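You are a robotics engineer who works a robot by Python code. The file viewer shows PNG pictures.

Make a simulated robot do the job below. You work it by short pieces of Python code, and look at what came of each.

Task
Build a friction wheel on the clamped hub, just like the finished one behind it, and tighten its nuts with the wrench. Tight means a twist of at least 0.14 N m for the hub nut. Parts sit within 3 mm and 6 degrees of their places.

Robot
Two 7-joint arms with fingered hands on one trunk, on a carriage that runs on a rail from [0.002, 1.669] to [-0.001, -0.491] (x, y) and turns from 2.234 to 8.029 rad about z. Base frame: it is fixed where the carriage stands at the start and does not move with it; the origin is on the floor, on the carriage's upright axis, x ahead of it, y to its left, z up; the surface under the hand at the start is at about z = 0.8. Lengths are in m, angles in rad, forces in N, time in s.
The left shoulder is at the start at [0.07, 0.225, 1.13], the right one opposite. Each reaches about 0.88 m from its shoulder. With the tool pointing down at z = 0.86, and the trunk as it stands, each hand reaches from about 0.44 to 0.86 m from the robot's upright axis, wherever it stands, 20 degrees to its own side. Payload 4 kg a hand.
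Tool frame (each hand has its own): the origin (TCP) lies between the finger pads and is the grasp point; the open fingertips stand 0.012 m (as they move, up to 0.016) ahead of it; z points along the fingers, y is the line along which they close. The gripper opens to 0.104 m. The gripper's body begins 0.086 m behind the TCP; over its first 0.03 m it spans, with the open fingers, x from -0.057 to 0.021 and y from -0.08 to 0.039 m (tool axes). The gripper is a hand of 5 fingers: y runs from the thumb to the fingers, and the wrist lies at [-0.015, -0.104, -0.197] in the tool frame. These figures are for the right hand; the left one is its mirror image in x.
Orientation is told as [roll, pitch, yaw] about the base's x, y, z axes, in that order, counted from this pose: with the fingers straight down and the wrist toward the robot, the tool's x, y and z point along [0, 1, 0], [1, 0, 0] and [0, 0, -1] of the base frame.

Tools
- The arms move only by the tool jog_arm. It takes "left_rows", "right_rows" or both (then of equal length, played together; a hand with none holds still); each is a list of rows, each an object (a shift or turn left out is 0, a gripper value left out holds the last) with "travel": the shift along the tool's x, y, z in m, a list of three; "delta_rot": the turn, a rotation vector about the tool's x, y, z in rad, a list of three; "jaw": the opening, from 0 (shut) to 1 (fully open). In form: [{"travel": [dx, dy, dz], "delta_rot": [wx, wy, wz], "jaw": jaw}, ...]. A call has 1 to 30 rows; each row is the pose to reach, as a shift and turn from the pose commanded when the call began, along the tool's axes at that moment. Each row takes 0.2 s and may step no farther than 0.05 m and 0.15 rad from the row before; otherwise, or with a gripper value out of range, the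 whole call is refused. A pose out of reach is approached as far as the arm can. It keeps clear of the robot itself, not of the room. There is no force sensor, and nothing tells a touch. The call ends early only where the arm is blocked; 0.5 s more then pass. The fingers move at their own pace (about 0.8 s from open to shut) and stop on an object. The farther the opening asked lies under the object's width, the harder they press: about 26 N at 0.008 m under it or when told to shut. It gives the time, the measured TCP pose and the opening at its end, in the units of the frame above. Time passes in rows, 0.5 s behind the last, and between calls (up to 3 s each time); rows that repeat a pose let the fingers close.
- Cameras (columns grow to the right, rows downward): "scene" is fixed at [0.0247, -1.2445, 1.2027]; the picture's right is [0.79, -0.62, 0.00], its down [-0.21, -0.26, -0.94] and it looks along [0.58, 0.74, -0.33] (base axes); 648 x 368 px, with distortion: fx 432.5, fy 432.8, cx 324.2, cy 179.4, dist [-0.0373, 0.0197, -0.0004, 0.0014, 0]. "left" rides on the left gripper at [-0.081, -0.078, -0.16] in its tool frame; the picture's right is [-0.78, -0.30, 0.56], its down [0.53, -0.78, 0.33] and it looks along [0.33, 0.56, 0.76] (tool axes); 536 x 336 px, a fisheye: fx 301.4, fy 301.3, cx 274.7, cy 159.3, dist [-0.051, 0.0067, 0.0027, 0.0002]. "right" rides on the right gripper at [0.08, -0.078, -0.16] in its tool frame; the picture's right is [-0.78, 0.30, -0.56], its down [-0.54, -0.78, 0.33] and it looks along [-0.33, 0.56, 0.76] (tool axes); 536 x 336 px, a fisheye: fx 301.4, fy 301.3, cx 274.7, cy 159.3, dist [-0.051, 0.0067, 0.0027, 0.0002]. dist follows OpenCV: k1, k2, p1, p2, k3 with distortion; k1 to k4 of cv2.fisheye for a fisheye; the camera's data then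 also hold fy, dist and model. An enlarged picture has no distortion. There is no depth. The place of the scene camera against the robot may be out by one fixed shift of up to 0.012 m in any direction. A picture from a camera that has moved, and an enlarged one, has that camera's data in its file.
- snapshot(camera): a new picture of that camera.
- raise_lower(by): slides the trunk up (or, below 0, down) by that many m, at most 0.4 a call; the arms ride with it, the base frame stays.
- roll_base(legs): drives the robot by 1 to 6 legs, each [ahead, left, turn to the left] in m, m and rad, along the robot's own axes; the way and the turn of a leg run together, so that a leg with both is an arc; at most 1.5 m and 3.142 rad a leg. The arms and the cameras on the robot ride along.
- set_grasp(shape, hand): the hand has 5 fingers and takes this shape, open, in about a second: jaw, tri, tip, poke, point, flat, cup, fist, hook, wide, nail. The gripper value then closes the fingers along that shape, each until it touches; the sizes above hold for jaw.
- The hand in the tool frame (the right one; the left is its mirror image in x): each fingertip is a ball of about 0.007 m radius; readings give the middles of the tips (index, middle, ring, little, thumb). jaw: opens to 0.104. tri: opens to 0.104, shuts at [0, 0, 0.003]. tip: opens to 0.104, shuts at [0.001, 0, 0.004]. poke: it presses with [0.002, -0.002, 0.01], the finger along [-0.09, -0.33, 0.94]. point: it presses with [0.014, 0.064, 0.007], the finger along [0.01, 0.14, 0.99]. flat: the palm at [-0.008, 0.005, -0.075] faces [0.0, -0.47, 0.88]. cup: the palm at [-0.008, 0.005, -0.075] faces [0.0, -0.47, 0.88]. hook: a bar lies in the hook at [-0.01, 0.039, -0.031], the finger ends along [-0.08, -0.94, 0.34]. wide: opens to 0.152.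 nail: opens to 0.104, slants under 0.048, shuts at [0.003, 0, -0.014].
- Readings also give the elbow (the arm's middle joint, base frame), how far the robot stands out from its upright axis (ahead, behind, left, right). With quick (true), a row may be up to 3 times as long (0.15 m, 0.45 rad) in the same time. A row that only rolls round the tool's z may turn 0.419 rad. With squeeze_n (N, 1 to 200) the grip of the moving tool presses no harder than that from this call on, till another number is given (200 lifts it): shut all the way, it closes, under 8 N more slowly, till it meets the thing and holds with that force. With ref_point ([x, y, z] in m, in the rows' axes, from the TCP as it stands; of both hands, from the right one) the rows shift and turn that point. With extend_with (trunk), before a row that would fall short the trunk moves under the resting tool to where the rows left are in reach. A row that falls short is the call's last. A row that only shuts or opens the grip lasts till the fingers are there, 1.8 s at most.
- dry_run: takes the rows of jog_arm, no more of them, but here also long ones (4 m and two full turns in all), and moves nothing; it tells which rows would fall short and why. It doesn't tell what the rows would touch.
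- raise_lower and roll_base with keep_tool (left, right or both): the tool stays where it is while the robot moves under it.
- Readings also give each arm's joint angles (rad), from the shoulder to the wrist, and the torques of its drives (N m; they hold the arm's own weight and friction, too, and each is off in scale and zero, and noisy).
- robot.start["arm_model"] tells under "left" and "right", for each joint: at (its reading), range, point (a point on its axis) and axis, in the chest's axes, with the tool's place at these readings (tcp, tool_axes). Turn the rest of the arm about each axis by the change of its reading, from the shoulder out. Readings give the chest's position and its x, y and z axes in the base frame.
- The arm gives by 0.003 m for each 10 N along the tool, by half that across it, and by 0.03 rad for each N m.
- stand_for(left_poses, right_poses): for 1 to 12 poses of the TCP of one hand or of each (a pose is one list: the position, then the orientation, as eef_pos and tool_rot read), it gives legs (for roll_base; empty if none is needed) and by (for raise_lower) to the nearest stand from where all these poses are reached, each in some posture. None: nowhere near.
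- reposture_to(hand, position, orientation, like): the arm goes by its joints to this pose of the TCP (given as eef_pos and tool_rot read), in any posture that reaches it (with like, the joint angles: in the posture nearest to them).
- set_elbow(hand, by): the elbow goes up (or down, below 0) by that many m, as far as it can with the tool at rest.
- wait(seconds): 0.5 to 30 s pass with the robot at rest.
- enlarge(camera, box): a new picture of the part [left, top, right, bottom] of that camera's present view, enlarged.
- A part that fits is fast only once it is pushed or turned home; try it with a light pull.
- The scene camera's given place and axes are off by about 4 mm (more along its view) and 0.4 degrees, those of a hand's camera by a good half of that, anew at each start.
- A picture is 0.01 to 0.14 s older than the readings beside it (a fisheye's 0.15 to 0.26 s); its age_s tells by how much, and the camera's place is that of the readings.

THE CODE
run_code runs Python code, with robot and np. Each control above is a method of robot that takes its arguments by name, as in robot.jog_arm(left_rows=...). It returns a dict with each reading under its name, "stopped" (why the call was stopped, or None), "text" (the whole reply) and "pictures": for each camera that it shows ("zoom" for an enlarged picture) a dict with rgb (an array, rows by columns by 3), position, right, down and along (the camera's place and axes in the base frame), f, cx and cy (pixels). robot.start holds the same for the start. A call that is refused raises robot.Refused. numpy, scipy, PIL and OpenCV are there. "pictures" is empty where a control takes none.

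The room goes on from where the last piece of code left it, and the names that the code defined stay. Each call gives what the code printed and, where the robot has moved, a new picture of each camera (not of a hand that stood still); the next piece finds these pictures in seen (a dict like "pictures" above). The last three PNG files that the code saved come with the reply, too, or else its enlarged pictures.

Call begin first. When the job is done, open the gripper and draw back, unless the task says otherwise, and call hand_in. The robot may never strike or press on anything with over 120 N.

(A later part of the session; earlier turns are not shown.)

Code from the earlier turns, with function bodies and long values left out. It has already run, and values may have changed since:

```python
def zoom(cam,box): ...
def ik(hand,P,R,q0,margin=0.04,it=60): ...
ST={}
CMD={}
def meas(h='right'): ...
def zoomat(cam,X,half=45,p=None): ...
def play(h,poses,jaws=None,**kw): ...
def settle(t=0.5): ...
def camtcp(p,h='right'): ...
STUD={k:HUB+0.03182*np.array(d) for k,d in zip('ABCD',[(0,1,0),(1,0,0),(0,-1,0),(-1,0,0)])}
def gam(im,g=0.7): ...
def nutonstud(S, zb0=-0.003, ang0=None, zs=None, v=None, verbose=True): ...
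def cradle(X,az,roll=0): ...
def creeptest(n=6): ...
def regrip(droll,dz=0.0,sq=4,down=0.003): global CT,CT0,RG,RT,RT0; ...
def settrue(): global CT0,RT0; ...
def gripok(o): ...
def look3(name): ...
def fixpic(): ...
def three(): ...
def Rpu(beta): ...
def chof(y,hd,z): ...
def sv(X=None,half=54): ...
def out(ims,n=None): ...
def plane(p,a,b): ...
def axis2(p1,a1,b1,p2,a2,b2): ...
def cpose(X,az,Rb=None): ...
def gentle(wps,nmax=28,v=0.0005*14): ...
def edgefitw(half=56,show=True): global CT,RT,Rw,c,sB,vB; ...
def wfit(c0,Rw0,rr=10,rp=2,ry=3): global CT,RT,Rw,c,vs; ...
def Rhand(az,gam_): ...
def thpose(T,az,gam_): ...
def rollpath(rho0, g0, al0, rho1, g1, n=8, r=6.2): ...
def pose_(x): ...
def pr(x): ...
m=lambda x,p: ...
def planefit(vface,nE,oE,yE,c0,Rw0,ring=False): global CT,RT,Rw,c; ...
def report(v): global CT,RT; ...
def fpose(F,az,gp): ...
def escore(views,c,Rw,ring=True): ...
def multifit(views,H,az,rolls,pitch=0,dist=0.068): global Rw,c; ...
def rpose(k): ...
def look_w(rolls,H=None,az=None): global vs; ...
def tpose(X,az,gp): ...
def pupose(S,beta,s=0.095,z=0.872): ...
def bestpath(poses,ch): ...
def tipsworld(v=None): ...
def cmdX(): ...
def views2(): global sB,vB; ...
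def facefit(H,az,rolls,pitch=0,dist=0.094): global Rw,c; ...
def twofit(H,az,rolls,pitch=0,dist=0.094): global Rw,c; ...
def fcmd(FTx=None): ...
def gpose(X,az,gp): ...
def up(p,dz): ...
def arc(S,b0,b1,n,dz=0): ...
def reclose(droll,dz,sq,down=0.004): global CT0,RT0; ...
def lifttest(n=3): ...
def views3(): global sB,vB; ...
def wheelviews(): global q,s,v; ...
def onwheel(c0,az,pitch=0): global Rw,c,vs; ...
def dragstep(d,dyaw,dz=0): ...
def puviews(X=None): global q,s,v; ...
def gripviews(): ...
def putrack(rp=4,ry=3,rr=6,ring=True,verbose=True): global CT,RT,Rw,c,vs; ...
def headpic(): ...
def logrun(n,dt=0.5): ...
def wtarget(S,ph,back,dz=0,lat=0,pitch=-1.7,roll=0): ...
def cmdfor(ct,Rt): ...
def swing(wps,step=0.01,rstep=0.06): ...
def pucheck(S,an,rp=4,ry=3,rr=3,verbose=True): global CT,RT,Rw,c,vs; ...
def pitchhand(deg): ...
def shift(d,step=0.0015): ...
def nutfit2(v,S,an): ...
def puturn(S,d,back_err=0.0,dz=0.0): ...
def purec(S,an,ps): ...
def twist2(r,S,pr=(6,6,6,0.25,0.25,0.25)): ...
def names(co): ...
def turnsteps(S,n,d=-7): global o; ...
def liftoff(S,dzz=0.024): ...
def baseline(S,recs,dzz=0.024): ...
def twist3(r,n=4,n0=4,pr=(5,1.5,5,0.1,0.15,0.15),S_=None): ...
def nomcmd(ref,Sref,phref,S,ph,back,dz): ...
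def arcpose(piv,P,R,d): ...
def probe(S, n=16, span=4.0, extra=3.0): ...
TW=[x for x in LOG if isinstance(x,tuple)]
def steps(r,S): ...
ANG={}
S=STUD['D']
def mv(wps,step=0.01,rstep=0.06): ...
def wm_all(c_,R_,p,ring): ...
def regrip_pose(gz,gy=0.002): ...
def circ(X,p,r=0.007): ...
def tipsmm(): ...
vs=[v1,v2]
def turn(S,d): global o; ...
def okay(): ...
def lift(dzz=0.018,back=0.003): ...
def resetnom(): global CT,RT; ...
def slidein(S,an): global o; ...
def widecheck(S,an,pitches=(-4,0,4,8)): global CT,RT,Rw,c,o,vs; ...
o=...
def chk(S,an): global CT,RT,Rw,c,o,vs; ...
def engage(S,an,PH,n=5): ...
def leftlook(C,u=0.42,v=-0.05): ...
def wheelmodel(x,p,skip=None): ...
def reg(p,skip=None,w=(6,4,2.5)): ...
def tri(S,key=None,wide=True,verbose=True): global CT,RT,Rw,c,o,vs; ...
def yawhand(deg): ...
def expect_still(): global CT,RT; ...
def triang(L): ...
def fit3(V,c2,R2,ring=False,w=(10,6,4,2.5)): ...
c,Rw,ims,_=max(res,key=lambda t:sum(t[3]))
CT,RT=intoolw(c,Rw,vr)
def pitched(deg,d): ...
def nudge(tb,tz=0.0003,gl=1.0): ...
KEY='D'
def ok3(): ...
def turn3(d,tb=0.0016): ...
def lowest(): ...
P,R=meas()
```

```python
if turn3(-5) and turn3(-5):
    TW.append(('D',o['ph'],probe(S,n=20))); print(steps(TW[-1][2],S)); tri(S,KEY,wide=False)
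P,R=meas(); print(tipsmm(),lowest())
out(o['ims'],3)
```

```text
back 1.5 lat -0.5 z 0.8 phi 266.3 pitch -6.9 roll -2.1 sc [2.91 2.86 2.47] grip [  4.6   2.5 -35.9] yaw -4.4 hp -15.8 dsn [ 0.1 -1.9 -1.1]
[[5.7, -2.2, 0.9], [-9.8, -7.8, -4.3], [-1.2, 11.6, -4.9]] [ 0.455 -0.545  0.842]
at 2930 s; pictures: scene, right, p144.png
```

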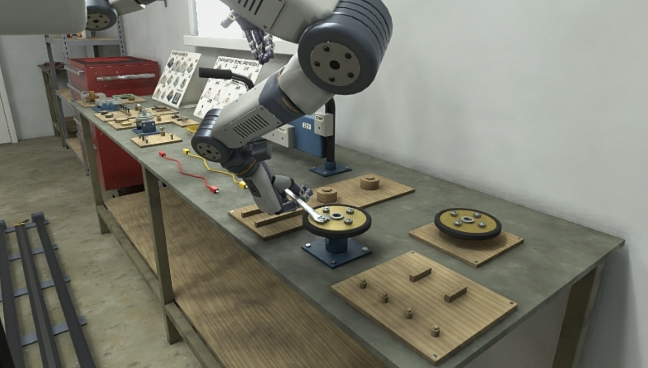

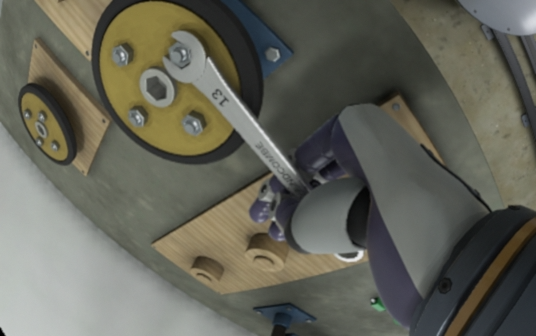

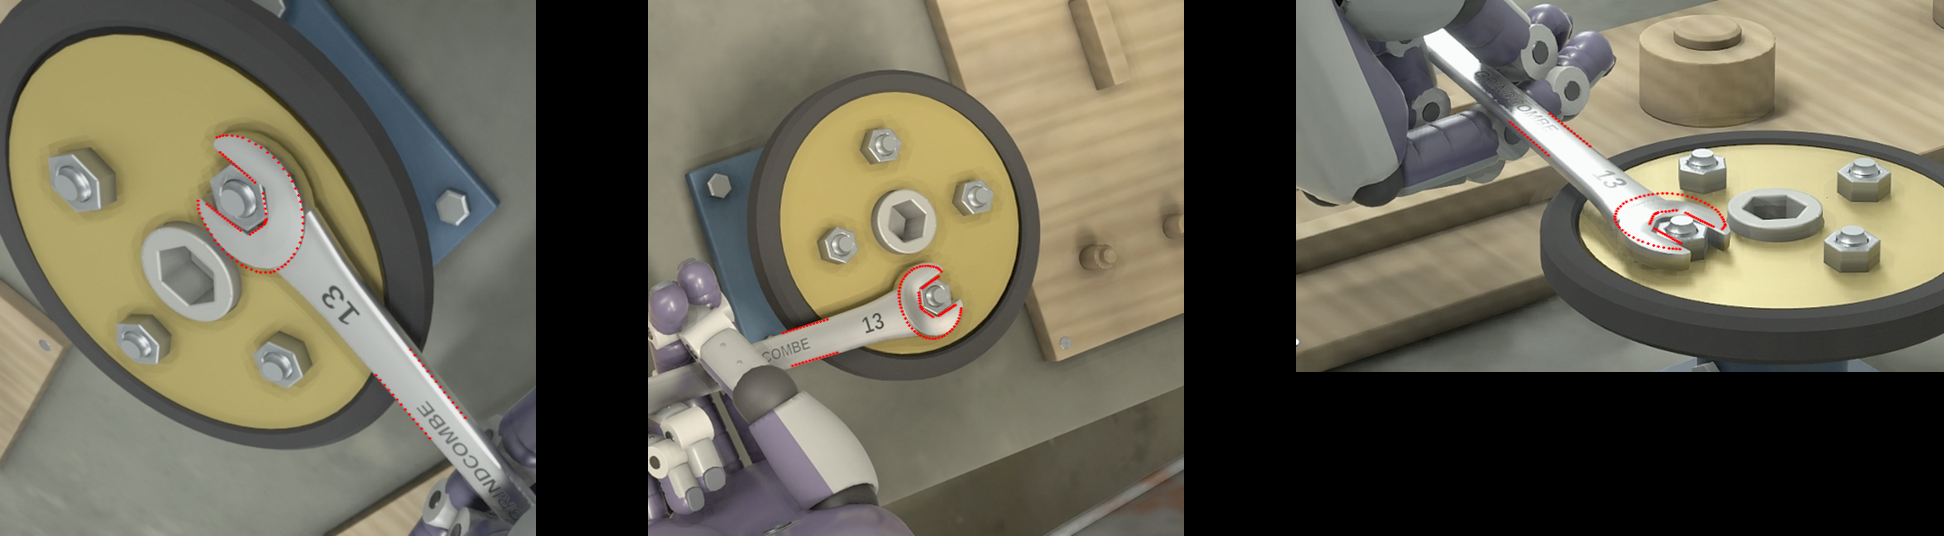

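```python
def turn3(d,tb=0.0012):
    P,R=CMD['right']; Pc,_=camtcp(vs[0]); piv=P+(S-Pc); n=max(1,int(np.ceil(abs(d)/1.7)))
    dd=o['ja']*float(np.clip(o['back']-tb,-0.0003,0.0003))
    play('right',[(lambda a:(a[0]+dd*k/n,a[1]))(arcpose(piv,P,R,d*k/n)) for k in range(1,n+1)]); settle()
    tri(S,KEY,wide=False); return ok3()
def ok3(): return o['back']<0.003 and o['z']<0.002 and abs(o['lat'])<0.0012 and sum(o['scs'])>7.6 and abs(o['roll'])<8 and -0.042<o['grip'][2]<-0.026
if turn3(-5):
    TW.append(('D',o['ph'],probe(S,n=20))); print(steps(TW[-1][2],S)); tri(S,KEY,wide=False)
P,R=meas(); print(tipsmm(),lowest())
out(o['ims'],3)
```

```text
back 0.5 lat -0.2 z 0.1 phi 260.6 pitch -6.7 roll -1.8 sc [3.   3.   2.78] grip [  5.2   4.2 -34.6] yaw -5.1 hp -15.6 dsn [-0.  -0.1 -0.6]
TWIST 0.245 +- 0.033 [-0.43 -0.25  2.33  0.17  0.03  0.09] res [ 0.7  0.1 -0.2  0.2  0.5  0.  -0.1] dq [ 0.0024 -0.0055 -0.0053 -0.0021  0.0013 -0.0019  0.0018] dtau [ 1.14  0.28  0.8  -0.59 -0.49 -0.03  0.05]
[0.09 0.04 0.18 0.36 0.13 0.14 0.58 0.01 0.17 0.47 0.47 0.38 0.1  0.24 0.3  0.04 0.32 0.33 0.4  0.27]
back 0.7 lat -0.1 z 0.2 phi 254.0 pitch -8.3 roll -1.6 sc [3.05 3.11 2.81] grip [  4.5   4.2 -34.7] yaw -4.5 hp -17.4 dsn [-0.  -0.1 -0.4]
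[[5.7, -2.2, 0.9], [-9.8, -7.8, -4.3], [-1.2, 11.3, -4.5]] [ 0.486 -0.549  0.845]
at 2954 s; pictures: scene, right, p145.png
```

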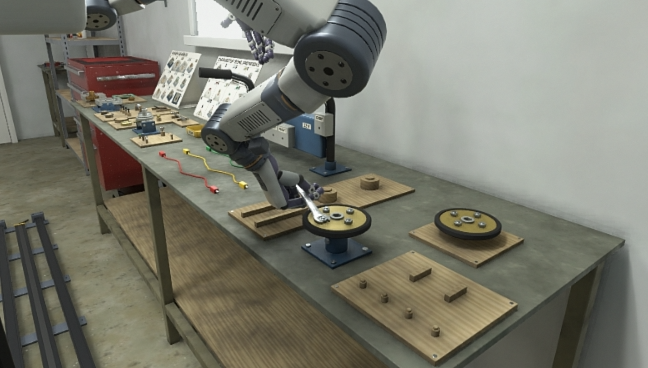

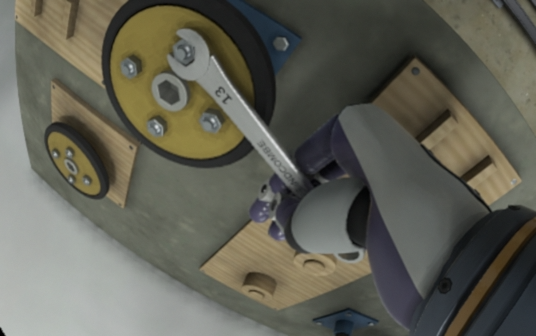

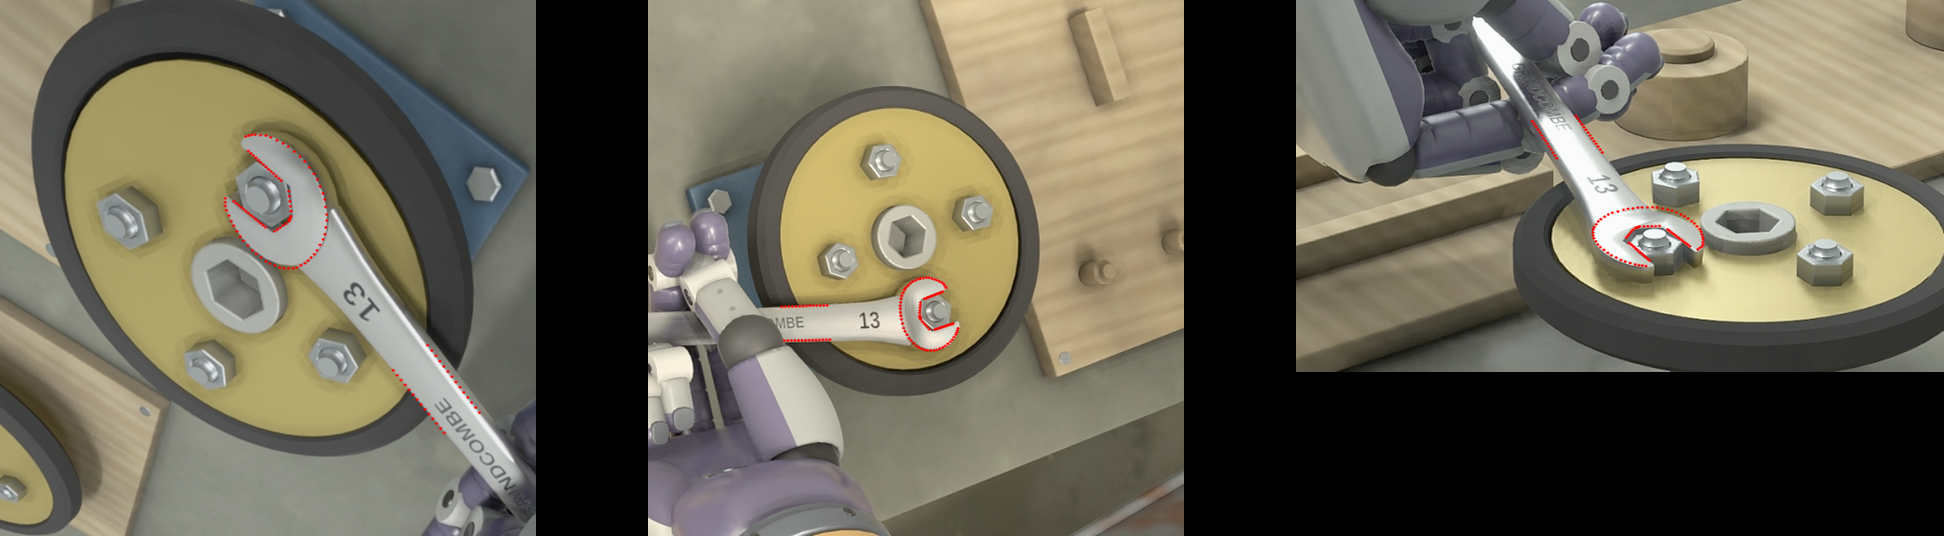

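```python
def unload(d=4):
    P,R=CMD['right']; Pc,_=camtcp(vs[0]); piv=P+(S-Pc); play('right',[arcpose(piv,P,R,d*k/3) for k in (1,2,3)])
unload(5); tri(S,KEY,wide=False)
P,R=CMD['right']; mv([(P-o['ja']*0.006+np.array([0,0,0.001]),R),(P-o['ja']*0.012+np.array([0,0,0.006]),R),(P-o['ja']*0.012+np.array([0,0,0.022]),R)],step=0.004); settle()
tri(S,KEY,wide=False); print(CT)
z_,a_,im=nutonstud(S)
print(ST['right_joint angles'],[j['range'] for j in robot.start['arm_model']['right']['joints']] if 'joints' in robot.start['arm_model']['right'] else robot.start['arm_model']['right'])
out(o['ims']+[im],4)
```

```text
back -0.4 lat -0.0 z -0.2 phi 256.9 pitch -6.7 roll -2.4 sc [3.01 3.1  2.77] grip [  3.9   5.8 -32.8] yaw -6.8 hp -15.8 dsn [-0.5  0.1 -0. ]
back 12.1 lat -6.1 z 23.7 phi 254.4 pitch -6.5 roll -7.9 sc [3.03 3.03 2.35] grip [  5.    3.8 -36.4] yaw -9.4 hp -16.1 dsn [ 2.3  0.  -4.3]
[ 0.0991  0.028  -0.0495]
nut bottom -9.10 mm, angle 2.6, lateral 0.03, score 2.20
[0.737, 0.808, -1.717, 1.96, 0.033, -1.515, -1.22] {'at': [-0.1864, 1.12591, 1.04091, 2.14065, 1.40045, -1.8579, 0.18274], 'range': [[-1.15192, 2.96706], [-0.40143, 2.56563], [-2.56563, 2.56563], [0.03491, 2.51327], [-2.86234, 2.86234], [-2.00713, 2.00713], [-3.00197, 3.00197]], 'point': [[0.07, -0.155, 0.0], [0.07, -0.225, 0.0], [0.0618, -0.3171, -0.0431], [0.0557, -0.5393, -0.1304], [0.1209, -0.5407, -0.049], [0.2477, -0.5027, 0.1238], [0.2808, -0.5027, 0.0798]], 'axis': [[0.0, -1.0, 0.0], [-0.9827, 0.0, 0.1854], [-0.0798, -0.9027, -0.4229], [-0.7633, -0.2175, 0.6083], [0.5828, 0.1744, 0.7937], [0.1453, -0.9833, 0.1094], [0.6018, 0.0001, -0.7986]], 'slides': [False, False, False, False, False, False, False], 'tcp': [0.3522, -0.4877, -0.0735], 'tool_axes': [[-0.0002, 1.0, 0.0], [1.0, 0.0002, 0.0], [0.0, 0.0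, -1.0]]}
at 2957 s; pictures: scene, right
```

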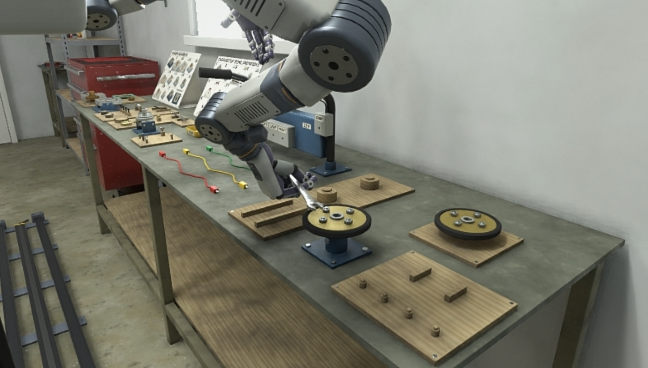

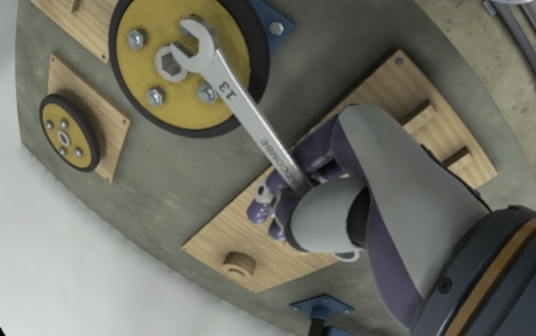

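```python
ANG['D']=2.6
tri(S,None,wide=True); print(CT,[(p.get('shift',np.zeros(3))*1e3).round(1) for p in o['V']])
def cmdabs(Sx,ph,back=0.0,dz=0.0,pitch=-6.5,roll=-1):
    ct,Rt=wtarget(Sx,ph,back,dz,0,pitch,roll); R=Rt@RT.T; return ct-R@CT,R
def track(Sx,phs,ch,q0,**kw):
    q=np.array(q0); res=[]
    for ph in phs:
        P,R=cmdabs(Sx,ph,**kw); q,ok=ik('right',ch[1].T@(P-ch[0]),ch[1].T@R,q,it=100); res.append((ph,ok,q.copy()))
        if not ok: break
    return res
q0=ST['right_joint angles']
for key,phs in (('B',np.arange(255,170,-5)),('C',np.arange(255,120,-5))):
  for y in (-0.485,-0.35,-0.2):
    for hd in (0.372,0.0,-0.35):
      for zc in (1.37,1.25):
        r_=track(STUD[key],phs,chof(y,hd,zc),q0); g_=[x for x in r_ if x[1]]
        print(key,y,hd,zc,'min phi',g_[-1][0] if g_ else None,g_[-1][2].round(1) if g_ else '')
out(o['ims'],3)
```

```text
back 12.1 lat -6.0 z 23.6 phi 254.5 pitch -6.7 roll -7.7 sc [3.06 3.04 2.41] grip [  5.    3.7 -36.5] yaw -9.3 hp -16.3 dsn [-1.3 -0.  -1. ]
[ 0.0991  0.0282 -0.0494] [array([ 0.9, -1. ,  1.2]), array([1.7, 5.3, 6.4]), array([0., 0., 0.])]
B -0.485 0.372 1.37 min phi 175 [ 0.8  0.4 -1.2  0.8  0.5 -1.7 -0.9]
B -0.485 0.372 1.25 min phi 175 [ 1.   0.7 -1.3  1.2  0.7 -2.  -0.9]
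B -0.485 0.0 1.37 min phi 200 [ 0.9 -0.1 -1.4  0.5  0.2 -1.4 -1.3]
B -0.485 0.0 1.25 min phi 175 [ 1.1  0.  -1.3  0.6  0.4 -1.8 -1.2]
B -0.485 -0.35 1.37 min phi 230 [ 0.8 -0.3 -1.7  0.6  0.1 -1.1 -1.5]
B -0.485 -0.35 1.25 min phi 210 [ 1.  -0.4 -1.5  0.6  0.2 -1.5 -1.5]
B -0.35 0.372 1.37 min phi 175 [ 0.8  0.7 -1.4  0.9  0.7 -1.5 -1. ]
B -0.35 0.372 1.25 min phi 175 [ 1.   1.  -1.4  1.3  0.7 -1.8 -1. ]
B -0.35 0.0 1.37 min phi 185 [ 1.   0.1 -1.4  0.3  0.4 -1.3 -1.3]
B -0.35 0.0 1.25 min phi 175 [ 1.1  0.3 -1.3  0.8  0.5 -1.7 -1.2]
B -0.35 -0.35 1.37 min phi 215 [ 0.9 -0.2 -1.6  0.5  0.2 -1.1 -1.5]
B -0.35 -0.35 1.25 min phi 195 [ 1.1 -0.2 -1.5  0.5  0.3 -1.4 -1.5]
B -0.2 0.372 1.37 min phi 175 [ 0.8  0.9 -1.5  0.7  0.8 -1.2 -1.1]
B -0.2 0.372 1.25 min phi 175 [ 1.   1.2 -1.5  1.1  0.8 -1.5 -1.1]
B -0.2 0.0 1.37 min phi 190 [ 0.9  0.4 -1.5  0.5  0.5 -1.1 -1.4]
B -0.2 0.0 1.25 min phi 175 [ 1.1  0.5 -1.5  0.7  0.6 -1.5 -1.4]
B -0.2 -0.35 1.37 min phi 215 [ 1.   0.1 -1.6  0.5  0.3 -0.9 -1.6]
B -0.2 -0.35 1.25 min phi 195 [ 1.2  0.  -1.5  0.5  0.4 -1.2 -1.6]
C -0.485 0.372 1.37 min phi 125 [ 0.8  0.6 -1.   0.5  0.8 -1.8 -0.6]
C -0.485 0.372 1.25 min phi 125 [ 1.   0.9 -1.4  1.1  1.3 -2.  -0.4]
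C -0.485 0.0 1.37 min phi 180 [ 0.9 -0.1 -1.3  0.3  0.3 -1.5 -1.1]
C -0.485 0.0 1.25 min phi 125 [ 1.2  0.2 -1.4  0.3  1.  -2.  -0.7]
C -0.485 -0.35 1.37 min phi 215 [ 0.8 -0.3 -1.6  0.5  0.1 -1.3 -1.4]
C -0.485 -0.35 1.25 min phi 195 [ 1.  -0.3 -1.4  0.6  0.2 -1.6 -1.4]
C -0.35 0.372 1.37 min phi 140 [ 0.8  0.7 -1.3  0.4  0.9 -1.6 -0.9]
C -0.35 0.372 1.25 min phi 125 [ 0.9  1.1 -1.3  0.9  1.1 -1.9 -0.7]
C -0.35 0.0 1.37 min phi 175 [ 0.9  0.2 -1.4  0.4  0.4 -1.4 -1.2]
C -0.35 0.0 1.25 min phi 140 [ 1.1  0.3 -1.2  0.3  0.6 -1.8 -1.1]
C -0.35 -0.35 1.37 min phi 200 [ 0.9 -0.3 -1.5  0.2  0.2 -1.1 -1.5]
C -0.35 -0.35 1.25 min phi 180 [ 1.1 -0.2 -1.4  0.4  0.4 -1.5 -1.4]
C -0.2 0.372 1.37 min phi 160 [ 0.8  0.8 -1.5  0.3  1.  -1.2 -1.2]
C -0.2 0.372 1.25 min phi 135 [ 1.   1.  -1.5  0.3  1.1 -1.5 -1.2]
C -0.2 0.0 1.37 min phi 180 [ 0.9  0.4 -1.5  0.3  0.6 -1.1 -1.4]
C -0.2 0.0 1.25 min phi 160 [ 1.1  0.5 -1.4  0.5  0.7 -1.5 -1.3]
C -0.2 -0.35 1.37 min phi 205 [ 1.   0.1 -1.6  0.4  0.3 -0.9 -1.6]
C -0.2 -0.35 1.25 min phi 185 [ 1.2  0.1 -1.5  0.4  0.5 -1.3 -1.6]
at 2957 s; pictures: p147.png
```

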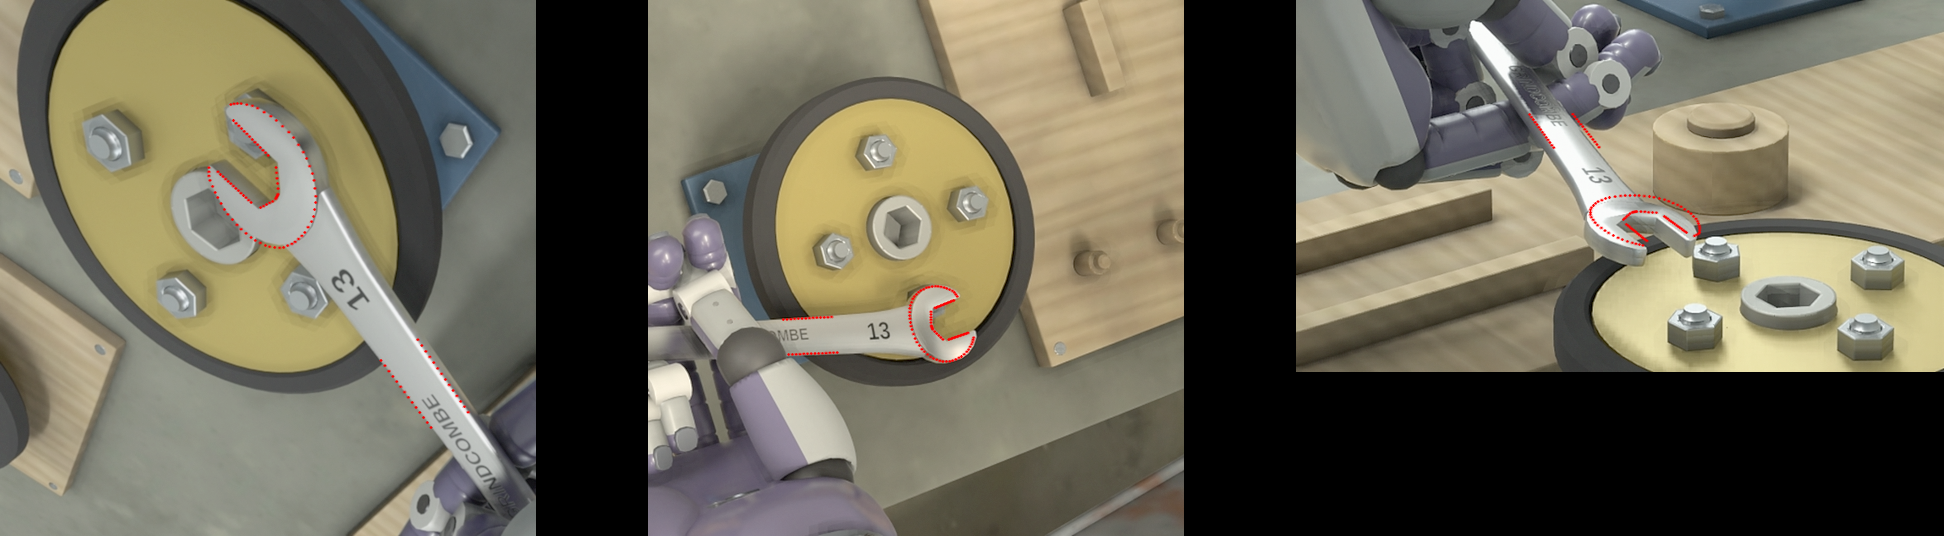

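```python
settle(1.0); print(ST['time'],tipsmm())
tri(S,None,wide=True); print(CT)
P,R=meas()
out(o['ims']+[gam(zoomat('scene',P+R@np.array([0,0,-0.03]),27)['rgb']),gam(zoom('right',[220,135,330,245])['rgb']),gam(zoomat('left',P+R@np.array([-0.02,0,-0.03]),28)['rgb'])],3)
```

```text
2958.3 [[5.8, -4.6, 0.3], [-9.6, -10.2, -3.8], [0.0, 14.8, -7.3]]
back 14.0 lat -15.4 z 28.3 phi 250.2 pitch -3.7 roll -14.0 sc [3.03 3.04 2.12] grip [  3.7   3.7 -38. ] yaw -14.2 hp -14.1 dsn [-0.8  0.1 -1.8]
[ 0.0972  0.0249 -0.0587]
at 2958 s; pictures: scene, p148.png
```

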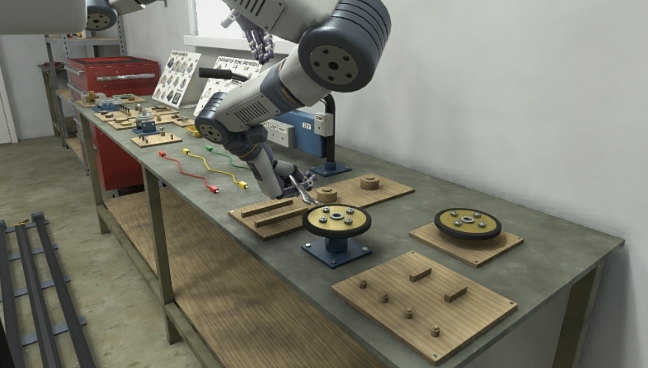

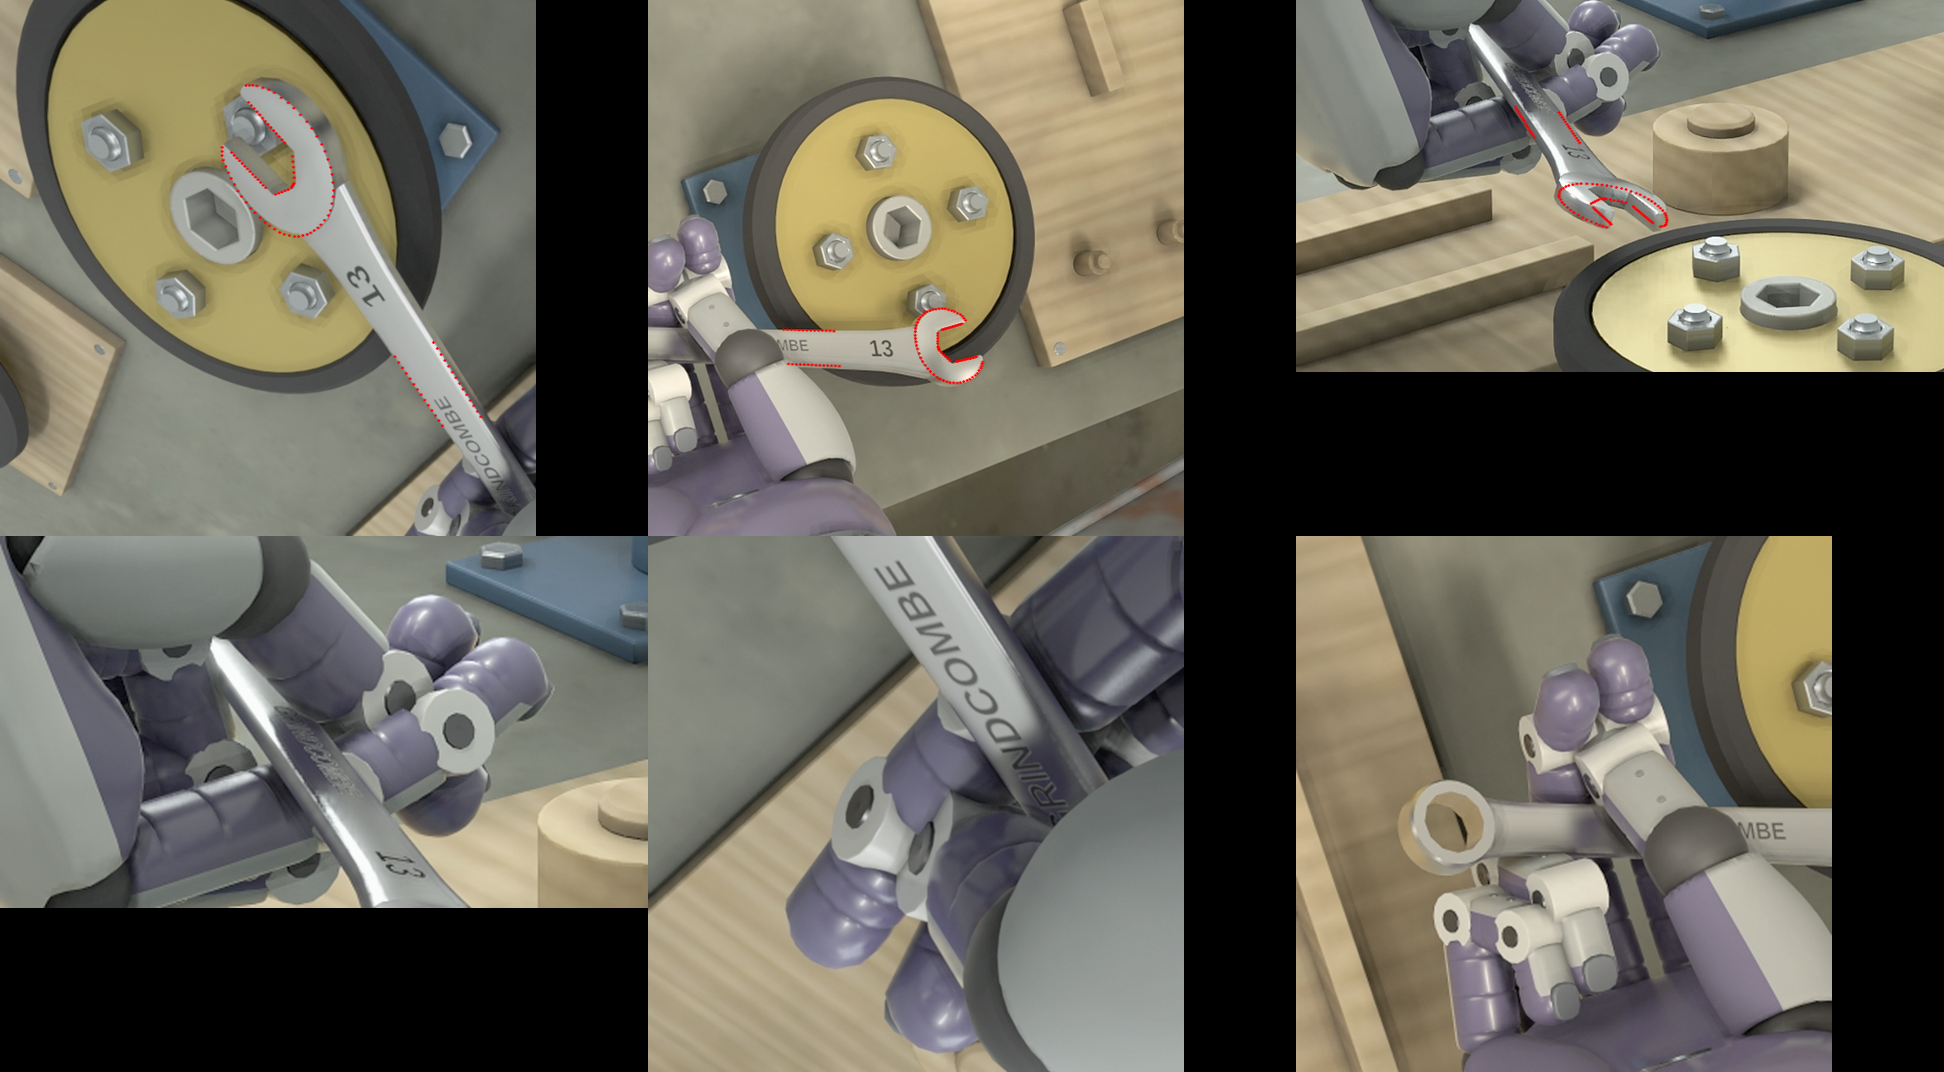

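```python
P,R=CMD['right']
mv([(P+np.array([0.045,-0.008,-0.010]),R)],step=0.016); print(ST['time'],tipsmm())
tri(S,None,wide=True); print(CT,c)
P,R=meas()
out(o['ims']+[gam(zoomat('scene',P+R@np.array([0,0,-0.03]),27)['rgb']),gam(zoom('right',[220,135,330,245])['rgb']),gam(zoomat('left',P+R@np.array([-0.02,0,-0.03]),28)['rgb'])],3)
```

```text
2959.5 [[7.1, -5.8, 0.4], [-9.6, -10.2, -3.8], [-0.2, 14.6, -6.4]]
back 9.2 lat 28.2 z 25.0 phi 249.4 pitch -0.2 roll -17.3 sc [3.09 3.03 2.35] grip [  3.7   3.8 -37.6] yaw -15.7 hp -10.8 dsn [1.3 0.1 0.8]
[ 0.0977  0.0196 -0.0609] [ 0.4848 -0.6847  0.9   ]
at 2959 s; pictures: scene, right, p149.png
```

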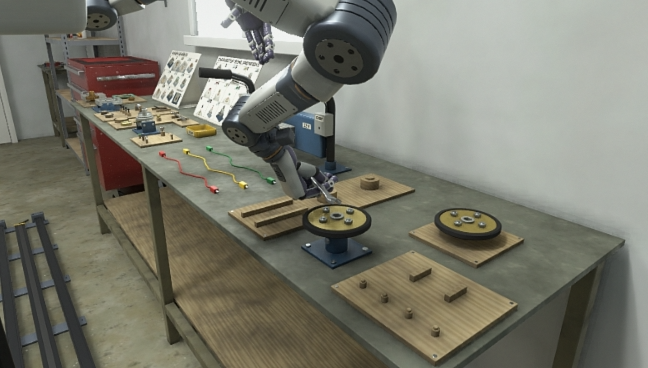

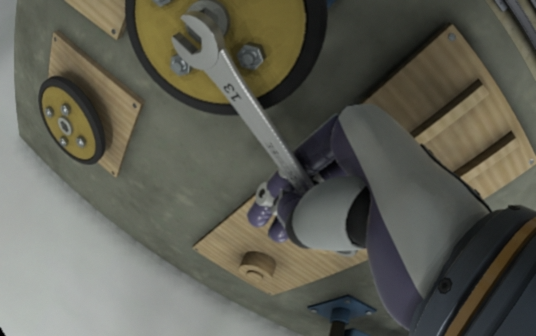

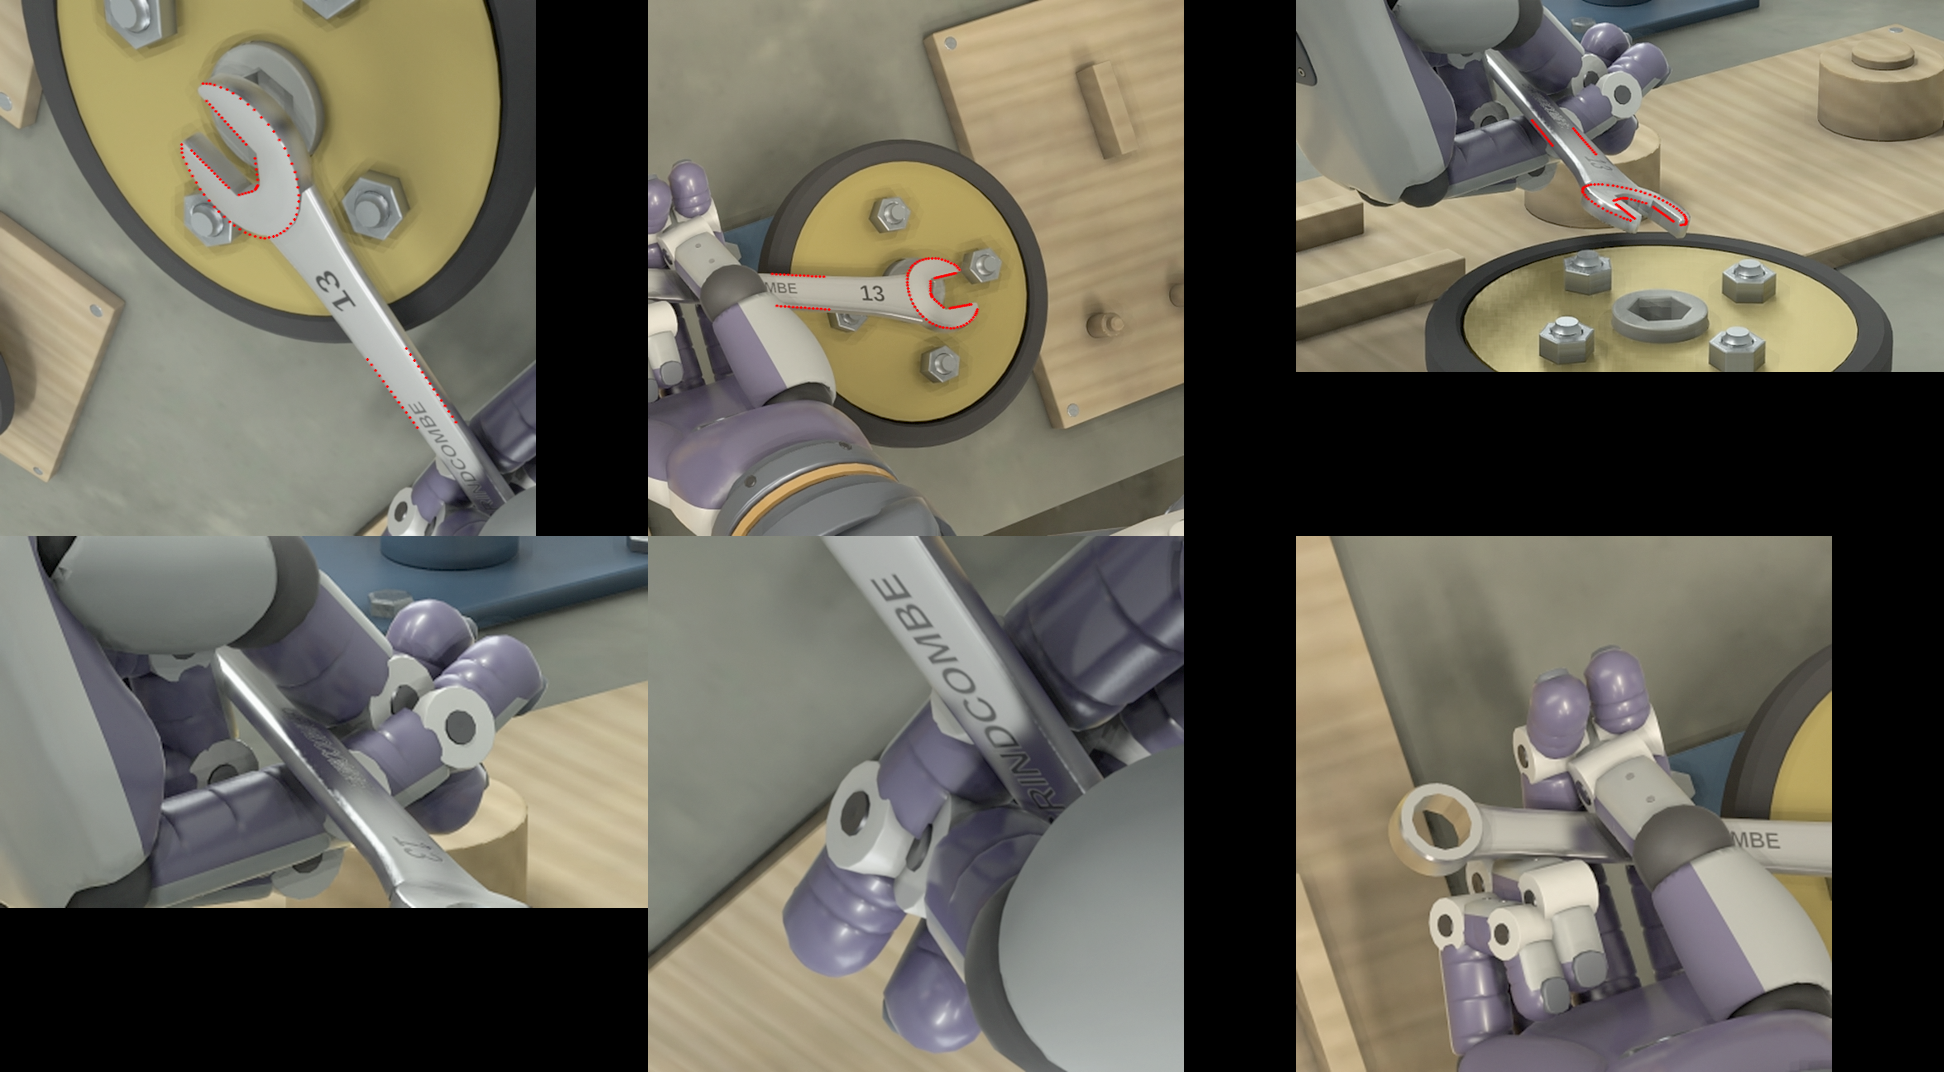

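```python
for k in range(3):
    settle(1.0); print(ST['time'],tipsmm())
    tri(S,None,wide=(k==0)); print(CT)
    if abs(o['roll'])>25 or o['z']<0.008: break
P,R=meas()
out(o['ims']+[gam(zoomat('scene',P+R@np.array([0,0,-0.03]),27)['rgb']),gam(zoom('right',[220,135,330,245])['rgb']),gam(zoomat('left',P+R@np.array([-0.02,0,-0.03]),28)['rgb'])],3)
```

```text
2960.5 [[6.0, -6.3, -0.7], [-9.6, -10.2, -3.8], [-0.2, 14.6, -6.4]]
back 9.2 lat 29.1 z 26.8 phi 249.2 pitch 0.7 roll -17.4 sc [3.05 3.   2.89] grip [  3.9   3.1 -37.9] yaw -16.1 hp -9.9 dsn [0.  0.1 0. ]
[ 0.0979  0.0174 -0.0619]
2961.5 [[6.4, -7.4, -0.3], [-9.6, -10.2, -3.8], [-0.2, 14.6, -6.4]]
back 11.0 lat 27.5 z 31.7 phi 248.2 pitch 3.3 roll -18.6 sc [2.99 2.98 2.55] grip [  3.3   2.4 -37.9] yaw -17.5 hp -7.5 dsn [0.  2.  0.9]
[ 0.0971  0.0127 -0.0643]
2962.5 [[6.4, -7.4, -0.3], [-9.6, -10.2, -3.8], [-0.3, 15.7, -7.8]]
back 13.9 lat 20.9 z 34.0 phi 244.9 pitch 5.1 roll -22.6 sc [2.79 2.93 2.5 ] grip [  3.    3.1 -38.5] yaw -21.0 hp -6.3 dsn [0.1 0.  1.2]
[ 0.0954  0.0116 -0.0705]
at 2962 s; pictures: scene, p150.png
```

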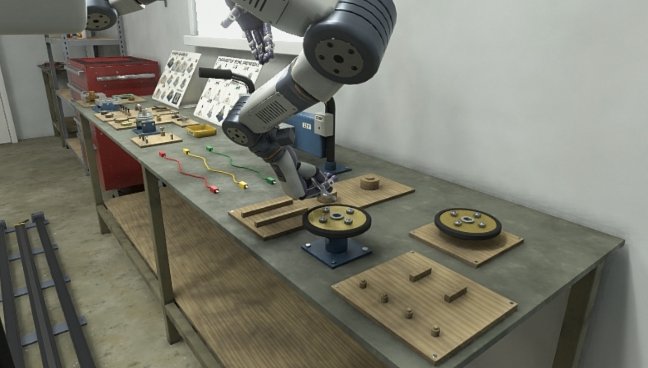

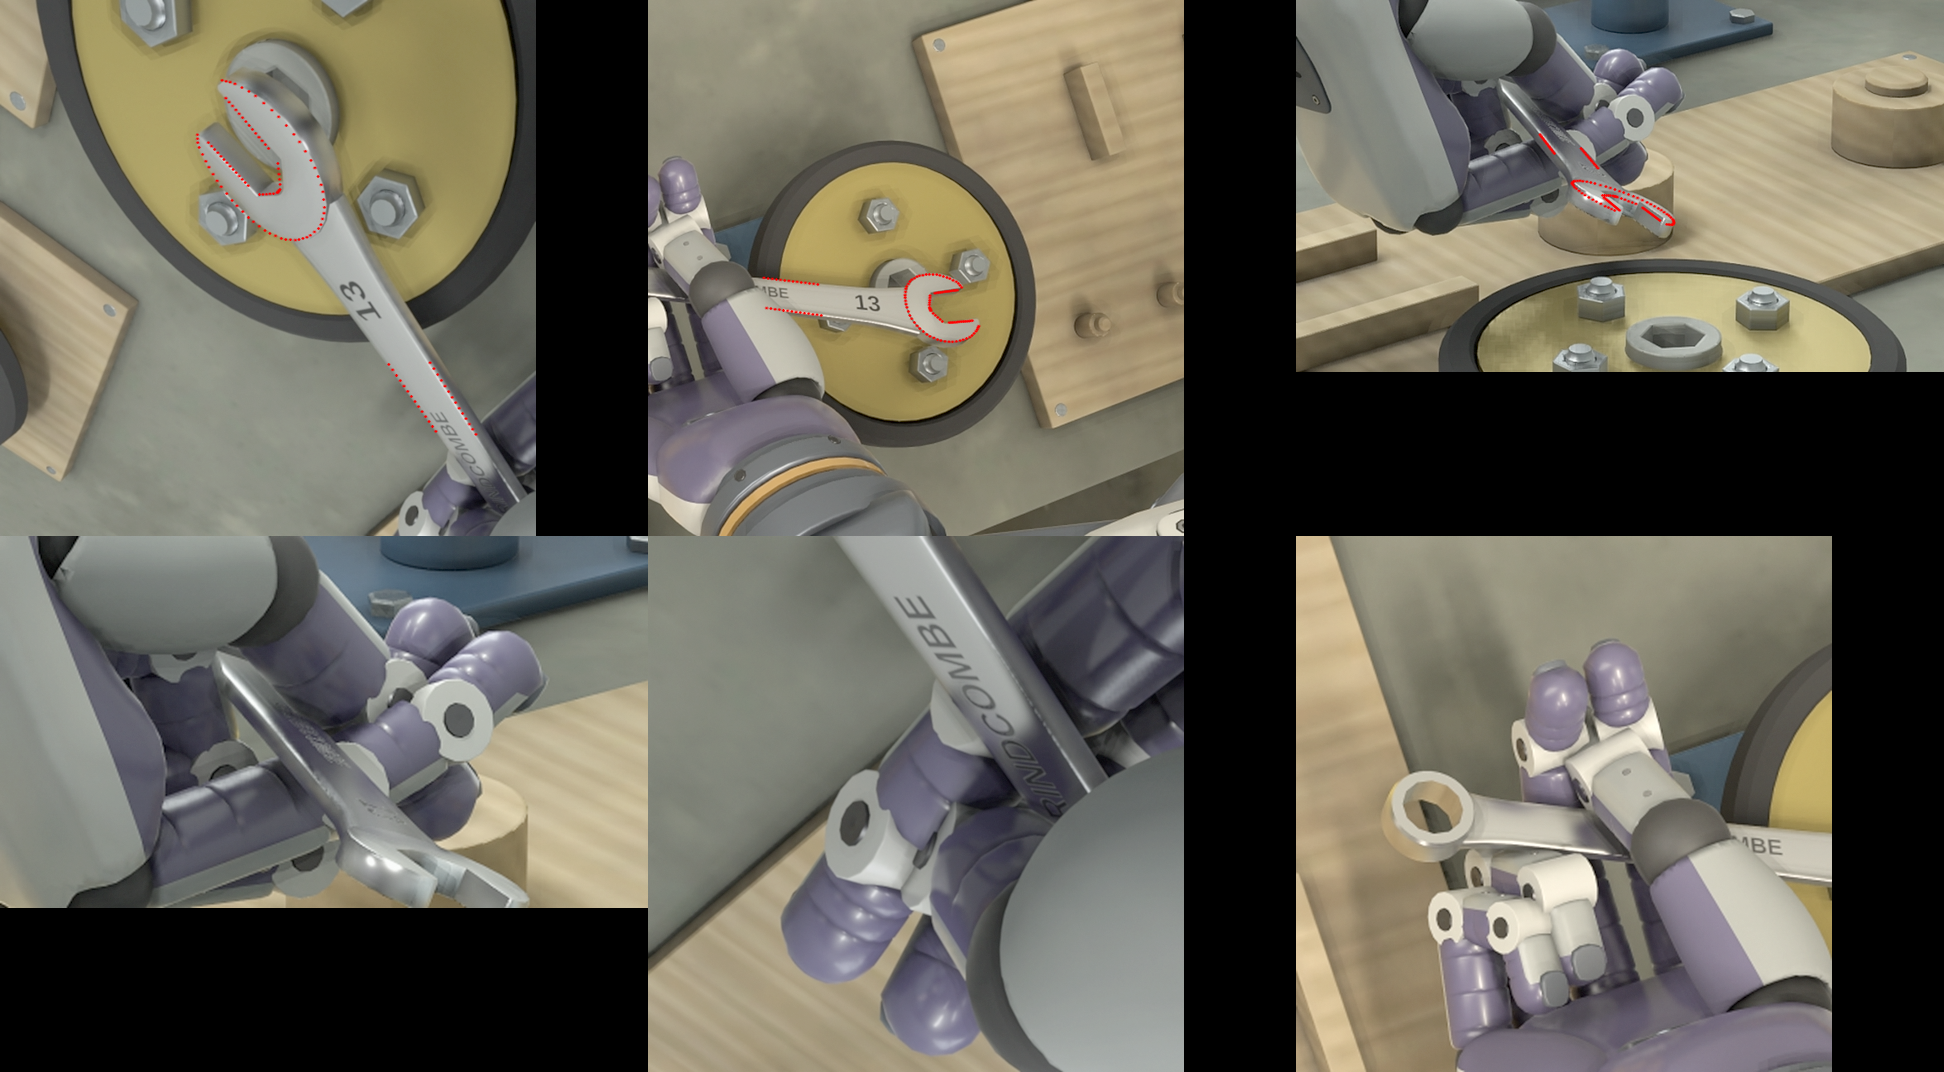

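```python
P,R=CMD['right']; mv([(P+np.array([0.008,0,-0.013]),R)],step=0.008)
for k in range(5):
    settle(1.0); print(ST['time'],tipsmm())
    tri(S,None,wide=(k==0)); print(CT)
    if abs(o['roll'])>33 or o['z']<0.008 or o['sc']<7.3: break
P,R=meas()
out(o['ims']+[gam(zoomat('scene',P+R@np.array([0,0,-0.03]),27)['rgb']),gam(zoom('right',[220,135,330,245])['rgb']),gam(zoomat('left',P+R@np.array([-0.02,0,-0.03]),28)['rgb'])],3)
```

```text
2964.2 [[6.4, -7.4, -0.3], [-9.6, -10.2, -3.8], [-0.1, 16.9, -7.1]]
back 16.2 lat 27.6 z 22.0 phi 244.9 pitch 4.7 roll -21.3 sc [2.99 2.99 2.69] grip [  2.8   1.7 -39.4] yaw -21.0 hp -6.8 dsn [ 0.1 -0.  -0. ]
[ 0.0951  0.0109 -0.0713]
2965.2 [[6.4, -7.4, -0.3], [-9.6, -10.2, -3.8], [-0.1, 16.9, -7.1]]
back 16.2 lat 27.6 z 22.0 phi 244.8 pitch 4.8 roll -21.3 sc [2.98 2.99 2.72] grip [  2.7   1.7 -39.3] yaw -21.0 hp -6.7 dsn [ 0.   0.  -0.1]
[ 0.095   0.0108 -0.0713]
2966.2 [[6.4, -7.4, -0.3], [-9.6, -10.2, -3.8], [-0.1, 16.9, -7.1]]
back 16.3 lat 27.6 z 22.0 phi 244.8 pitch 4.8 roll -21.4 sc [2.99 2.98 2.68] grip [  2.7   1.9 -39.1] yaw -21.0 hp -6.6 dsn [ 0.1 -0.  -0.1]
[ 0.095   0.0109 -0.0712]
2967.2 [[6.4, -7.4, -0.3], [-9.6, -10.2, -3.8], [-0.1, 16.9, -7.1]]
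back 16.2 lat 27.5 z 22.0 phi 244.7 pitch 4.9 roll -21.3 sc [2.99 3.   2.73] grip [  2.8   1.9 -39.2] yaw -21.1 hp -6.6 dsn [ 0. -0. -0.]
[ 0.0951  0.0108 -0.0714]
2968.2 [[6.4, -7.4, -0.3], [-9.6, -10.2, -3.8], [-0.1, 16.9, -7.1]]
back 16.2 lat 27.6 z 22.0 phi 244.9 pitch 4.7 roll -21.4 sc [2.98 3.   2.7 ] grip [  2.7   1.6 -39.5] yaw -20.9 hp -6.8 dsn [ 0.  -0.  -0.1]
[ 0.095   0.0108 -0.0713]
at 2968 s; pictures: scene, right, p151.png
```

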